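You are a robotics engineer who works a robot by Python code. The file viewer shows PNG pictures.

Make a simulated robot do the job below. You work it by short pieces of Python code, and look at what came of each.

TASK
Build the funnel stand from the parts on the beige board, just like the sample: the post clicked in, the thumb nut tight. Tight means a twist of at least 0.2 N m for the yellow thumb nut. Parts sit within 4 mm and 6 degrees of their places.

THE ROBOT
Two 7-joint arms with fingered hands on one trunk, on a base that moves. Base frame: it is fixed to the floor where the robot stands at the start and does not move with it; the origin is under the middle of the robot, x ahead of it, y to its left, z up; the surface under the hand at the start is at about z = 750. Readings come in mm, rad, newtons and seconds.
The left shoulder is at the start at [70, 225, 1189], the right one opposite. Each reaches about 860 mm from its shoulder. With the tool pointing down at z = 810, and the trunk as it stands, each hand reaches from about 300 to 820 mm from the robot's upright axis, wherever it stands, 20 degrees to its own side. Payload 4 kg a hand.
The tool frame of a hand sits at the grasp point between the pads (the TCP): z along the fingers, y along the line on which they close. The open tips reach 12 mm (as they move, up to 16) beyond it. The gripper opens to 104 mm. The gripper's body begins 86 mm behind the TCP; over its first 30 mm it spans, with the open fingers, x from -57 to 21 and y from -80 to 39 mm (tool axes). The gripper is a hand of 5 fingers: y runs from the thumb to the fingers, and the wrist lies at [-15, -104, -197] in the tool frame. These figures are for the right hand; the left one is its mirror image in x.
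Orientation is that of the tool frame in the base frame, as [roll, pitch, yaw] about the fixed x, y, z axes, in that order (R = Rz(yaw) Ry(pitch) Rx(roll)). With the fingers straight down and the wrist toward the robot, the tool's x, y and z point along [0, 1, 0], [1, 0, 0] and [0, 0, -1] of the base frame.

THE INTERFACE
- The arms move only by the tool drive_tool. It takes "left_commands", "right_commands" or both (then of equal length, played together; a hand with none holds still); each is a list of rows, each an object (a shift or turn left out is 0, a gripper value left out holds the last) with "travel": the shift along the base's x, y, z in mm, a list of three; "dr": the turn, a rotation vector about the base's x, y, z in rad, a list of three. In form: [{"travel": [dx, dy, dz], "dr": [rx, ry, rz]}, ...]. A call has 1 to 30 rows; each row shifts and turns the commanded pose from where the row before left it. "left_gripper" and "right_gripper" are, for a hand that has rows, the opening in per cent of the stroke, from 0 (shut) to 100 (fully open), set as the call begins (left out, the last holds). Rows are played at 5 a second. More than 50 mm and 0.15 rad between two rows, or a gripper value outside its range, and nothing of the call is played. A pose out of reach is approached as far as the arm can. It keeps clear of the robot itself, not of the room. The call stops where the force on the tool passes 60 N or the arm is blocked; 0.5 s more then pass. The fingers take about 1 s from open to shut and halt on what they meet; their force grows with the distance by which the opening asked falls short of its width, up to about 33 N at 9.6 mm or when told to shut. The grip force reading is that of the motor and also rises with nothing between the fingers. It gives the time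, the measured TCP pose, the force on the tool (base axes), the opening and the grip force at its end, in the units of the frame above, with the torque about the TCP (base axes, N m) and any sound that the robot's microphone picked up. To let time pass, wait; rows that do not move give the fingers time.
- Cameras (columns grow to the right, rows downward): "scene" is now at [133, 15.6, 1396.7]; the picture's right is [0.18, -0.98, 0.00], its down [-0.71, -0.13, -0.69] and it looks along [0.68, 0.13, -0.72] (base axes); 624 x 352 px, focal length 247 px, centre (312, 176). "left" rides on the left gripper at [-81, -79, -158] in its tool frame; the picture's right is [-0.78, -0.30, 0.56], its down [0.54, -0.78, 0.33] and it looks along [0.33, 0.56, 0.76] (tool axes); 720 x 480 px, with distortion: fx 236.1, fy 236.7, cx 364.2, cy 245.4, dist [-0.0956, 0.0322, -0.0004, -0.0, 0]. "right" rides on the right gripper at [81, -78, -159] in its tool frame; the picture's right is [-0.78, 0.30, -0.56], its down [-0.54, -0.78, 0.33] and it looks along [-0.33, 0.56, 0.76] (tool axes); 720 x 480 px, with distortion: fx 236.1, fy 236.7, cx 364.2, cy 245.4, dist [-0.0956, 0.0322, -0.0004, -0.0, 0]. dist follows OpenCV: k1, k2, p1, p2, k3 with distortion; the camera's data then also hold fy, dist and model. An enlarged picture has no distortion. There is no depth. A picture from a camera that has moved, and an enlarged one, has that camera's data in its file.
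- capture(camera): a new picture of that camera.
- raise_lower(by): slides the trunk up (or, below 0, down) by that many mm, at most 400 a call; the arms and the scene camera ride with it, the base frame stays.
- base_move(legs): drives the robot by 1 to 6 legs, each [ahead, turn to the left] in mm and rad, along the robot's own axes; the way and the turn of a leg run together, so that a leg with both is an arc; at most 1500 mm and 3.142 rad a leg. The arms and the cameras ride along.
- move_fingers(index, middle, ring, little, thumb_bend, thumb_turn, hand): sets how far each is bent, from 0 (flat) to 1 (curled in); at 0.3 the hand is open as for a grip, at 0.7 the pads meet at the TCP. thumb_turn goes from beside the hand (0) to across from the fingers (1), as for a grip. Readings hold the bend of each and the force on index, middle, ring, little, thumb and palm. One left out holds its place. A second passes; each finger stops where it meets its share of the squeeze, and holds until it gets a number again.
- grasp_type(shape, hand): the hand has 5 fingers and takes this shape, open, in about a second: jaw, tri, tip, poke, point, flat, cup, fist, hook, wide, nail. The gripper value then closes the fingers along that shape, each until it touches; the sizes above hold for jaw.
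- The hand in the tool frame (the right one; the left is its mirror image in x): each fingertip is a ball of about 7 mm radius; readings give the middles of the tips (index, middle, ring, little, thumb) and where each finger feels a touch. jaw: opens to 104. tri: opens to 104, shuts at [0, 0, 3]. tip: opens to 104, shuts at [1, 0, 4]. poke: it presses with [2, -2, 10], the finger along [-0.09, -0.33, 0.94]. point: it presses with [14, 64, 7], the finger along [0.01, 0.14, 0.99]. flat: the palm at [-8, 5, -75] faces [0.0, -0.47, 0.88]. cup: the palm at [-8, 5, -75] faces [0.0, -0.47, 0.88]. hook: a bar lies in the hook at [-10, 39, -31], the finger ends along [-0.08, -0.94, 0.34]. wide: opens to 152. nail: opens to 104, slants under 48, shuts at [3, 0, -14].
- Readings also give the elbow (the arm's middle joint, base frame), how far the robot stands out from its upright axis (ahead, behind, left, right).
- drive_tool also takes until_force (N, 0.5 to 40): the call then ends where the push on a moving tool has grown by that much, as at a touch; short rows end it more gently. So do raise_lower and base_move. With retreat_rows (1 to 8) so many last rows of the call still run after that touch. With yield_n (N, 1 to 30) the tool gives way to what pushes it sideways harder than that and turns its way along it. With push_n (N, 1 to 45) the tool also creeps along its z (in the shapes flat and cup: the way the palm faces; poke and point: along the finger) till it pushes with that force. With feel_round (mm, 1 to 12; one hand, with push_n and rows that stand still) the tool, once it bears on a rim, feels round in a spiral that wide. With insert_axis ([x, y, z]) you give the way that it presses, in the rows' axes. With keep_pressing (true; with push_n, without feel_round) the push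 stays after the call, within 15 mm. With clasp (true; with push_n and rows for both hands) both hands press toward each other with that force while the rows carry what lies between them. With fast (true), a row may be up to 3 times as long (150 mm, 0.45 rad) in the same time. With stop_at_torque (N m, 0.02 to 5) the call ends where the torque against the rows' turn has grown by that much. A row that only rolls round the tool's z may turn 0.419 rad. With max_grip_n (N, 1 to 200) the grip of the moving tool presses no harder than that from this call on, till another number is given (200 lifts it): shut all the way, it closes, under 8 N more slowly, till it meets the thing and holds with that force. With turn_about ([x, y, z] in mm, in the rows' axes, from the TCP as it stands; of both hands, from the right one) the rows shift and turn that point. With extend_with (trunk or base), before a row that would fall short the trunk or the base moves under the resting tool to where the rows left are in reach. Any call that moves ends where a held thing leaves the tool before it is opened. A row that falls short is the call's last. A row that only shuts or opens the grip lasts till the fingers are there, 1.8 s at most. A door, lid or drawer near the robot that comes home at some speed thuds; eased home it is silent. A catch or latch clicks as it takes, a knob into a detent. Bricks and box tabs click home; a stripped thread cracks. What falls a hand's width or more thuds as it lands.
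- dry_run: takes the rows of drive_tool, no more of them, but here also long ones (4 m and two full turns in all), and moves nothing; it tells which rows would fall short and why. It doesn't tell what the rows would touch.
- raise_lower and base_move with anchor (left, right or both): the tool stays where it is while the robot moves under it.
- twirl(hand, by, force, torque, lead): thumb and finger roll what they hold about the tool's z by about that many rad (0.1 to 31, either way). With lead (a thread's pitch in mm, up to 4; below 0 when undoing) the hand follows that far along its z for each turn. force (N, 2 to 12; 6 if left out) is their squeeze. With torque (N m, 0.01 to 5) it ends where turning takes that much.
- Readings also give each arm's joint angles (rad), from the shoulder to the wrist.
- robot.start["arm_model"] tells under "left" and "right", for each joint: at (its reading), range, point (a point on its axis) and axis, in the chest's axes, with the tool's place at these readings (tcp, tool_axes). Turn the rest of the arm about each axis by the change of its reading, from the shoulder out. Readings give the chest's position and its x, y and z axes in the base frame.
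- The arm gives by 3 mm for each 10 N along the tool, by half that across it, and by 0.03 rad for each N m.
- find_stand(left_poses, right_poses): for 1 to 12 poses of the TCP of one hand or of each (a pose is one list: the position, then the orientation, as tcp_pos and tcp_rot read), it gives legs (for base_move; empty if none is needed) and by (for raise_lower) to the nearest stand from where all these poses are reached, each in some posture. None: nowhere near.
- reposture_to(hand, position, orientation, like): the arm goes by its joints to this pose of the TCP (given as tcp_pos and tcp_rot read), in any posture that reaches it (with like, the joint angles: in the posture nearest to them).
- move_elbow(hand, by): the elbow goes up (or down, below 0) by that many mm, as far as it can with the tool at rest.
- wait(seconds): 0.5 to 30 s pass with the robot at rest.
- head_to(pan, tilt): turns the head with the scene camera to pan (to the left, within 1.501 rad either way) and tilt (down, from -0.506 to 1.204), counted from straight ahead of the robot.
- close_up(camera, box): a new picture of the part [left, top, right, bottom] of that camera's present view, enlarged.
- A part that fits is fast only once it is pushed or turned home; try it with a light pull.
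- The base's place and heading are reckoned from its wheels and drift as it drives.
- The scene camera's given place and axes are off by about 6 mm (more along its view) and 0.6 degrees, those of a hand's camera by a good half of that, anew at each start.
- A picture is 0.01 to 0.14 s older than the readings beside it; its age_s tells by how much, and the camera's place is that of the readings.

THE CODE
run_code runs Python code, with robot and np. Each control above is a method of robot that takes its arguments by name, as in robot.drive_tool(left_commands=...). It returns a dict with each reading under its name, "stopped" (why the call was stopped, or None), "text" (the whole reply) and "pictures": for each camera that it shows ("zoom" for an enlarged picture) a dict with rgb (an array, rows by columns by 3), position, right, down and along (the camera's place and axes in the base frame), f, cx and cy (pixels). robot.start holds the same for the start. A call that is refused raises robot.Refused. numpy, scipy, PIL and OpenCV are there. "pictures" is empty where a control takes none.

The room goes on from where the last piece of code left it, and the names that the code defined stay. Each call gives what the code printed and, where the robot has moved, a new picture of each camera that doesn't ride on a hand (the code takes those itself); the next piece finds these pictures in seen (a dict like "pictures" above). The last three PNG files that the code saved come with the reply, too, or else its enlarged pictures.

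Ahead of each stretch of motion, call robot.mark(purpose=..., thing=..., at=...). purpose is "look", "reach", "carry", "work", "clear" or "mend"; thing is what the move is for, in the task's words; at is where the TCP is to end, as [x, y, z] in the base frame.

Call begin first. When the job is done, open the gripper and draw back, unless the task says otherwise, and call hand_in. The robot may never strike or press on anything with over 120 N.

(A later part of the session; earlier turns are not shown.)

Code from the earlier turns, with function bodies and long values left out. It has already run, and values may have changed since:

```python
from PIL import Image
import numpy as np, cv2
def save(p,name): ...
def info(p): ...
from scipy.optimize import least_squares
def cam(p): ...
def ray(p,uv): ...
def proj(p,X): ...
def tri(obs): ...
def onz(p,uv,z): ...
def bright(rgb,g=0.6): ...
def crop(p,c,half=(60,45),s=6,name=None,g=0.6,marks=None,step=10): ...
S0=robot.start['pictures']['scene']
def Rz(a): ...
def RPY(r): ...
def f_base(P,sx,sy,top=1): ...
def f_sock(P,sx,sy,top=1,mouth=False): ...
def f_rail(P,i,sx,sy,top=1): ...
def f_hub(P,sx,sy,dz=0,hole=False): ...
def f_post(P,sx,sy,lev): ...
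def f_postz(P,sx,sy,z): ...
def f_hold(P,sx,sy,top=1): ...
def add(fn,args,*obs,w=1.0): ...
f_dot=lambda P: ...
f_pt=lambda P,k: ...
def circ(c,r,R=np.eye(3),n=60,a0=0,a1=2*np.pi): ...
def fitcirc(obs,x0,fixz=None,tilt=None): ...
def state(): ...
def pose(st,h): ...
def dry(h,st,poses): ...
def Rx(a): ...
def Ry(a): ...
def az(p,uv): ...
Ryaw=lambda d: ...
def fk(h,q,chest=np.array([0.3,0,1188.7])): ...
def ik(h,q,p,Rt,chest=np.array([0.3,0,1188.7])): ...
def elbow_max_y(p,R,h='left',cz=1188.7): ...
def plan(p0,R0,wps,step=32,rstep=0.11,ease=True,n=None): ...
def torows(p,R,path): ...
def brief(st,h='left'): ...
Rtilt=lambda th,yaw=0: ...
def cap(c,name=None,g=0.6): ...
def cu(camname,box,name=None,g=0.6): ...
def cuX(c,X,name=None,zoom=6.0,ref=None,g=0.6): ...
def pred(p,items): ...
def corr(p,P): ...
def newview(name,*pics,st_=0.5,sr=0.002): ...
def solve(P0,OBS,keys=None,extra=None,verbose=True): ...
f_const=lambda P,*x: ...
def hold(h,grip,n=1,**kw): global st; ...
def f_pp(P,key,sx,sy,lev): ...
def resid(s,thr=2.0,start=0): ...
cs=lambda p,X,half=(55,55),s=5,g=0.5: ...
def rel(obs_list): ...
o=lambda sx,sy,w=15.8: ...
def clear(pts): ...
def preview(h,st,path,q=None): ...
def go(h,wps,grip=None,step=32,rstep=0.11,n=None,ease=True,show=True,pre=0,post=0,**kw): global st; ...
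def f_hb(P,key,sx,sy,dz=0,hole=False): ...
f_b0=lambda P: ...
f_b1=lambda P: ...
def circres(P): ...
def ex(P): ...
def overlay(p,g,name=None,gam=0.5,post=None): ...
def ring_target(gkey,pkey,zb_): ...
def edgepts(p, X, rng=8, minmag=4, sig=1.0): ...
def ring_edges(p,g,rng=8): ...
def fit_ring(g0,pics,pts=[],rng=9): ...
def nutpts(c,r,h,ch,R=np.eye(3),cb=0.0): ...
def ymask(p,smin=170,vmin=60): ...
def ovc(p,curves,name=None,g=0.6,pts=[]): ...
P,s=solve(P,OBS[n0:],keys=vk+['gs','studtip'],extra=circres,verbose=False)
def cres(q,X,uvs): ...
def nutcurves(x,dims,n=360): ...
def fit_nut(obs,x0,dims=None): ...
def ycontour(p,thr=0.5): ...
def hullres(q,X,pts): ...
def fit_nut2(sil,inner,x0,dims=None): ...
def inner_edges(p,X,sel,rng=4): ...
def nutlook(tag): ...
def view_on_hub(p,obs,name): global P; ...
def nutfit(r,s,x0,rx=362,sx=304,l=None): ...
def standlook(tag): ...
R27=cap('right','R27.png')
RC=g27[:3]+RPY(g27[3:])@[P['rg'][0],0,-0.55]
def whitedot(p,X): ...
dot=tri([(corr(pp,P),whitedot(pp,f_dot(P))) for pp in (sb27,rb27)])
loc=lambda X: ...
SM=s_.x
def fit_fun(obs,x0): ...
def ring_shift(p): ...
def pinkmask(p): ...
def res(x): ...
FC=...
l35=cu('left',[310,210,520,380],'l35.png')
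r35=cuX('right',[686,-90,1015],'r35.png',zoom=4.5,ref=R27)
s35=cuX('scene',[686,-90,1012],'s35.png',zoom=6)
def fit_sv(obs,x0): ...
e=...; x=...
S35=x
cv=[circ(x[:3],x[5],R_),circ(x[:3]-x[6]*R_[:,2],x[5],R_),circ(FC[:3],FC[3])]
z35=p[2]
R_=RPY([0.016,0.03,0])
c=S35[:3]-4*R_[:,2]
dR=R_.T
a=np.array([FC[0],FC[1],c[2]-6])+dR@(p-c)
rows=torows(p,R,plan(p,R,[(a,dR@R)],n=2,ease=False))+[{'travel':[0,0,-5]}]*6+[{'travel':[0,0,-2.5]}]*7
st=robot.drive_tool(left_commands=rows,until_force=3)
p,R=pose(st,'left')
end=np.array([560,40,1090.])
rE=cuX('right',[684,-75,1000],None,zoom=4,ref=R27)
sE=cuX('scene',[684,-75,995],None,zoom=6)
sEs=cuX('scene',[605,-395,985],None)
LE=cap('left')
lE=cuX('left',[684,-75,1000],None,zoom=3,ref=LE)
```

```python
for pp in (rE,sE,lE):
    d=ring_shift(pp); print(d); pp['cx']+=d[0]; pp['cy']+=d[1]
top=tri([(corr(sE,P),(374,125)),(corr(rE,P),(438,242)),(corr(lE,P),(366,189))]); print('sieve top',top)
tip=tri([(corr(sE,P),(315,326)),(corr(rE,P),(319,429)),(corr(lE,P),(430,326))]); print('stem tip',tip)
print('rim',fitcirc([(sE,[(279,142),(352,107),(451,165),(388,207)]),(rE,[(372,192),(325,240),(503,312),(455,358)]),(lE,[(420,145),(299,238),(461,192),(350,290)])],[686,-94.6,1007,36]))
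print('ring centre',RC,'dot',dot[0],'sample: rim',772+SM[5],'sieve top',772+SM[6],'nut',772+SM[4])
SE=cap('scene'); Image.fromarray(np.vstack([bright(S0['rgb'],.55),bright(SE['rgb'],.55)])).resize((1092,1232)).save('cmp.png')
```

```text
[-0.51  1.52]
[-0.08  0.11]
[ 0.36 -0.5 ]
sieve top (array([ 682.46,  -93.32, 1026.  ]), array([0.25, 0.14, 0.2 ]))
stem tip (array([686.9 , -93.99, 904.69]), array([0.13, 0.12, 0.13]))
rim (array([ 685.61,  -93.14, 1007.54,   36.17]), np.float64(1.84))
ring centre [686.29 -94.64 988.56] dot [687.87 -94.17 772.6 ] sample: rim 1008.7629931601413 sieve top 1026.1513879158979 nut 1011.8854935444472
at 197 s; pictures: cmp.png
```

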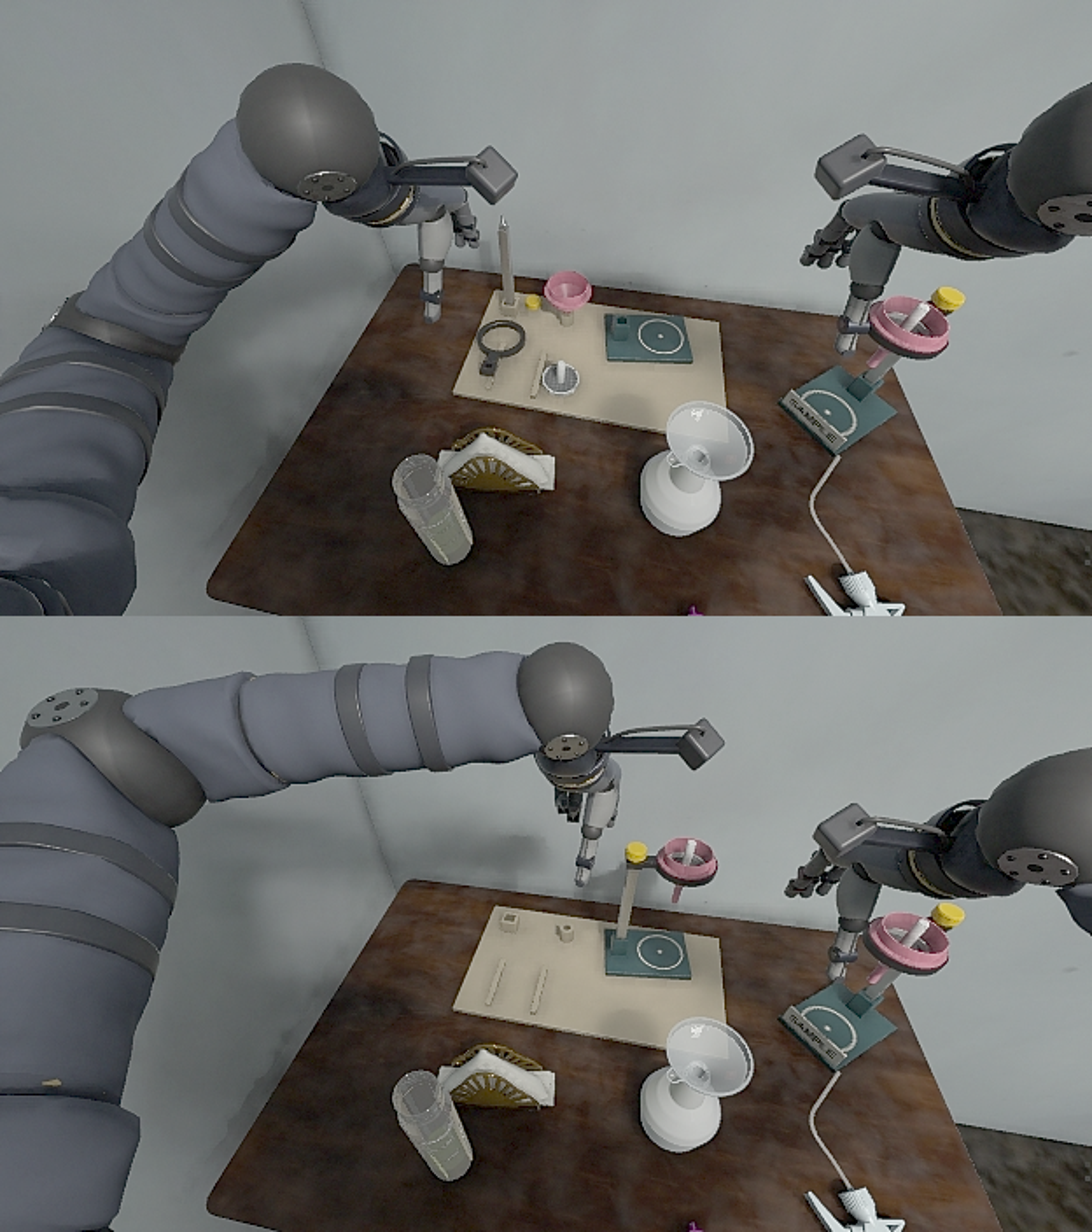

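```python
lE2=cuX('left',[685,-94,1000],None,zoom=6,ref=LE); rE2=cuX('right',[685,-94,1000],None,zoom=6,ref=R27)
for pp in (lE2,rE2):
    d=ring_shift(pp); print(d); pp['cx']+=d[0]; pp['cy']+=d[1]
def svcurves(x,n=90):
    R_=RPY([x[3],x[4],0]); c=np.array(x[:3]); u=R_[:,2]
    return [circ(c,31.8,R_,n),circ(c+x[5]*u,5.0,R_,n)]
x0=[686,-94,981,0,-0.06,45]
Image.fromarray(np.hstack([bright(lE2['rgb'],.6),bright(rE2['rgb'],.6)])).save('c1.png')
Image.fromarray(crop(sE,(362,170),(95,70),6,g=.6)).save('c2.png')
```

```text
[ 1.94 -0.95]
[-0.34  3.46]
at 197 s; pictures: c1.png, c2.png
```

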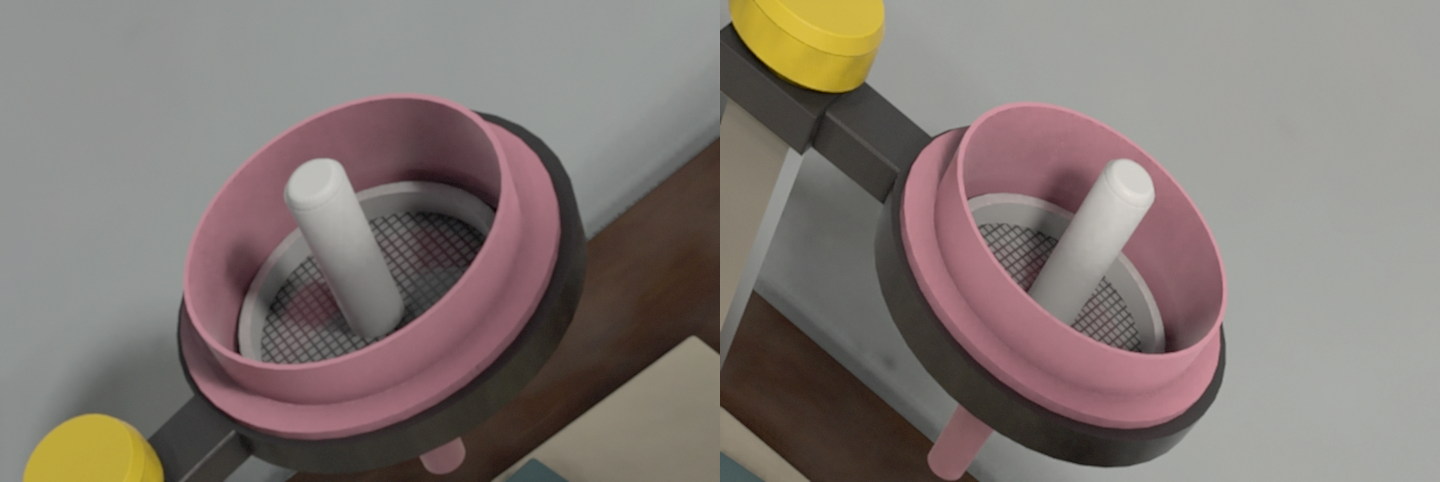

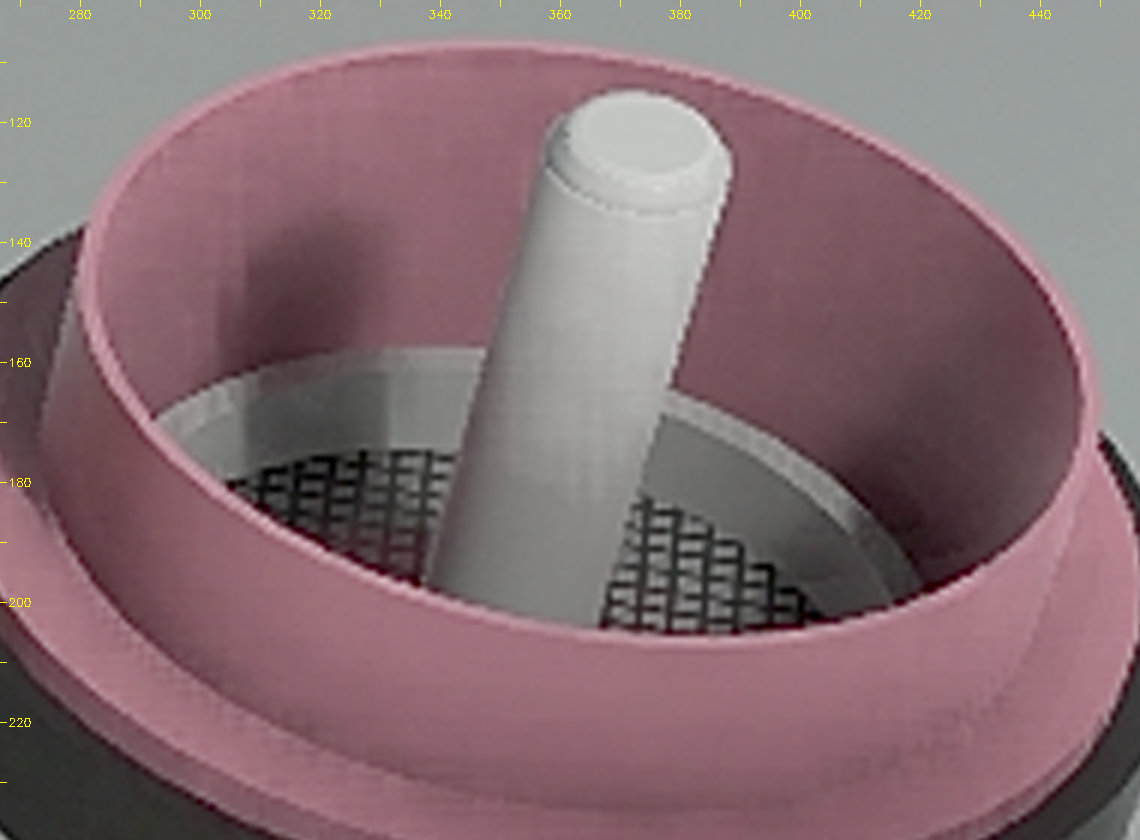

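```python
so=[(sE,[(293,168.5),(312,160.5),(340,157.3),(380,164.5),(400,175.5),(420,196)],(373.3,121.8)),
    (lE2,[(239,340),(256,275),(297,229),(357,193),(410,180),(465,190),(495,209)],(313,178)),
    (rE2,[(249,201),(280,193),(320,198),(352,212),(402,254),(432,298),(444,335)],(410,179))]
def res(x):
    R_=RPY([x[3],x[4],0]); c=np.array(x[:3]); u=R_[:,2]; X=circ(c,x[6],R_,360); out=[]
    for p,uvs,tp in so:
        q=corr(p,P); out+=cres(q,X,uvs)+list(proj(q,c+x[5]*u)[0]-tp)
    return np.r_[out,(x[6]-31.8)*2]
s_=least_squares(res,[686,-94,981,0,-0.04,45,31.8],loss='soft_l1',x_scale='jac'); x=s_.x
print('sieve',np.round(x,3).tolist(),'tilt deg',np.degrees(np.hypot(x[3],x[4])),np.round(s_.fun,1))
fo=[(sE,[(279.7,145),(350,106.3),(410,120),(450,167),(385,207.5),(320,193)]),(lE2,[(185,280),(400,94),(514,200),(290,371),(270,135)]),(rE2,[(237,175),(305,102),(507,295),(430,359),(440,165)])]
def res2(x):
    R_=RPY([x[3],x[4],0]); X=circ(x[:3],x[5],R_,360); out=[]
    for p,uvs in fo: out+=cres(corr(p,P),X,uvs)
    return np.array(out)
s_=least_squares(res2,[686,-94,1007,0,0,36],loss='soft_l1',x_scale='jac'); print('funnel',np.round(s_.x,3).tolist(),np.round(s_.fun,1))
```

```text
sieve [685.659, -93.757, 981.701, -0.006, -0.028, 44.022, 31.999] tilt deg 1.665891308292448 [-0.4  0.2  0.3 -0.3  0.4  0.5  1.1  0.6 -0.3 -0.3  1.3  0.8 -0.7  0.6 -0.9 -0.   1.1  2.   0.  -1.5 -1.5  0.4  0.3 -0.7  1.9 -0.4  0.4]
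funnel [684.451, -93.621, 1008.657, 0.001, -0.004, 35.997] [-0.9  0.4  0.1  1.4  0.5 -0.1  0.2  2.5 -3.4 -0.6 -4.5  1.3  0.2 -0.9  0.8 -0. ]
at 197 s; pictures: none, as the robot has not moved
```

Request:
hand_in()

```text
Handed in.
```

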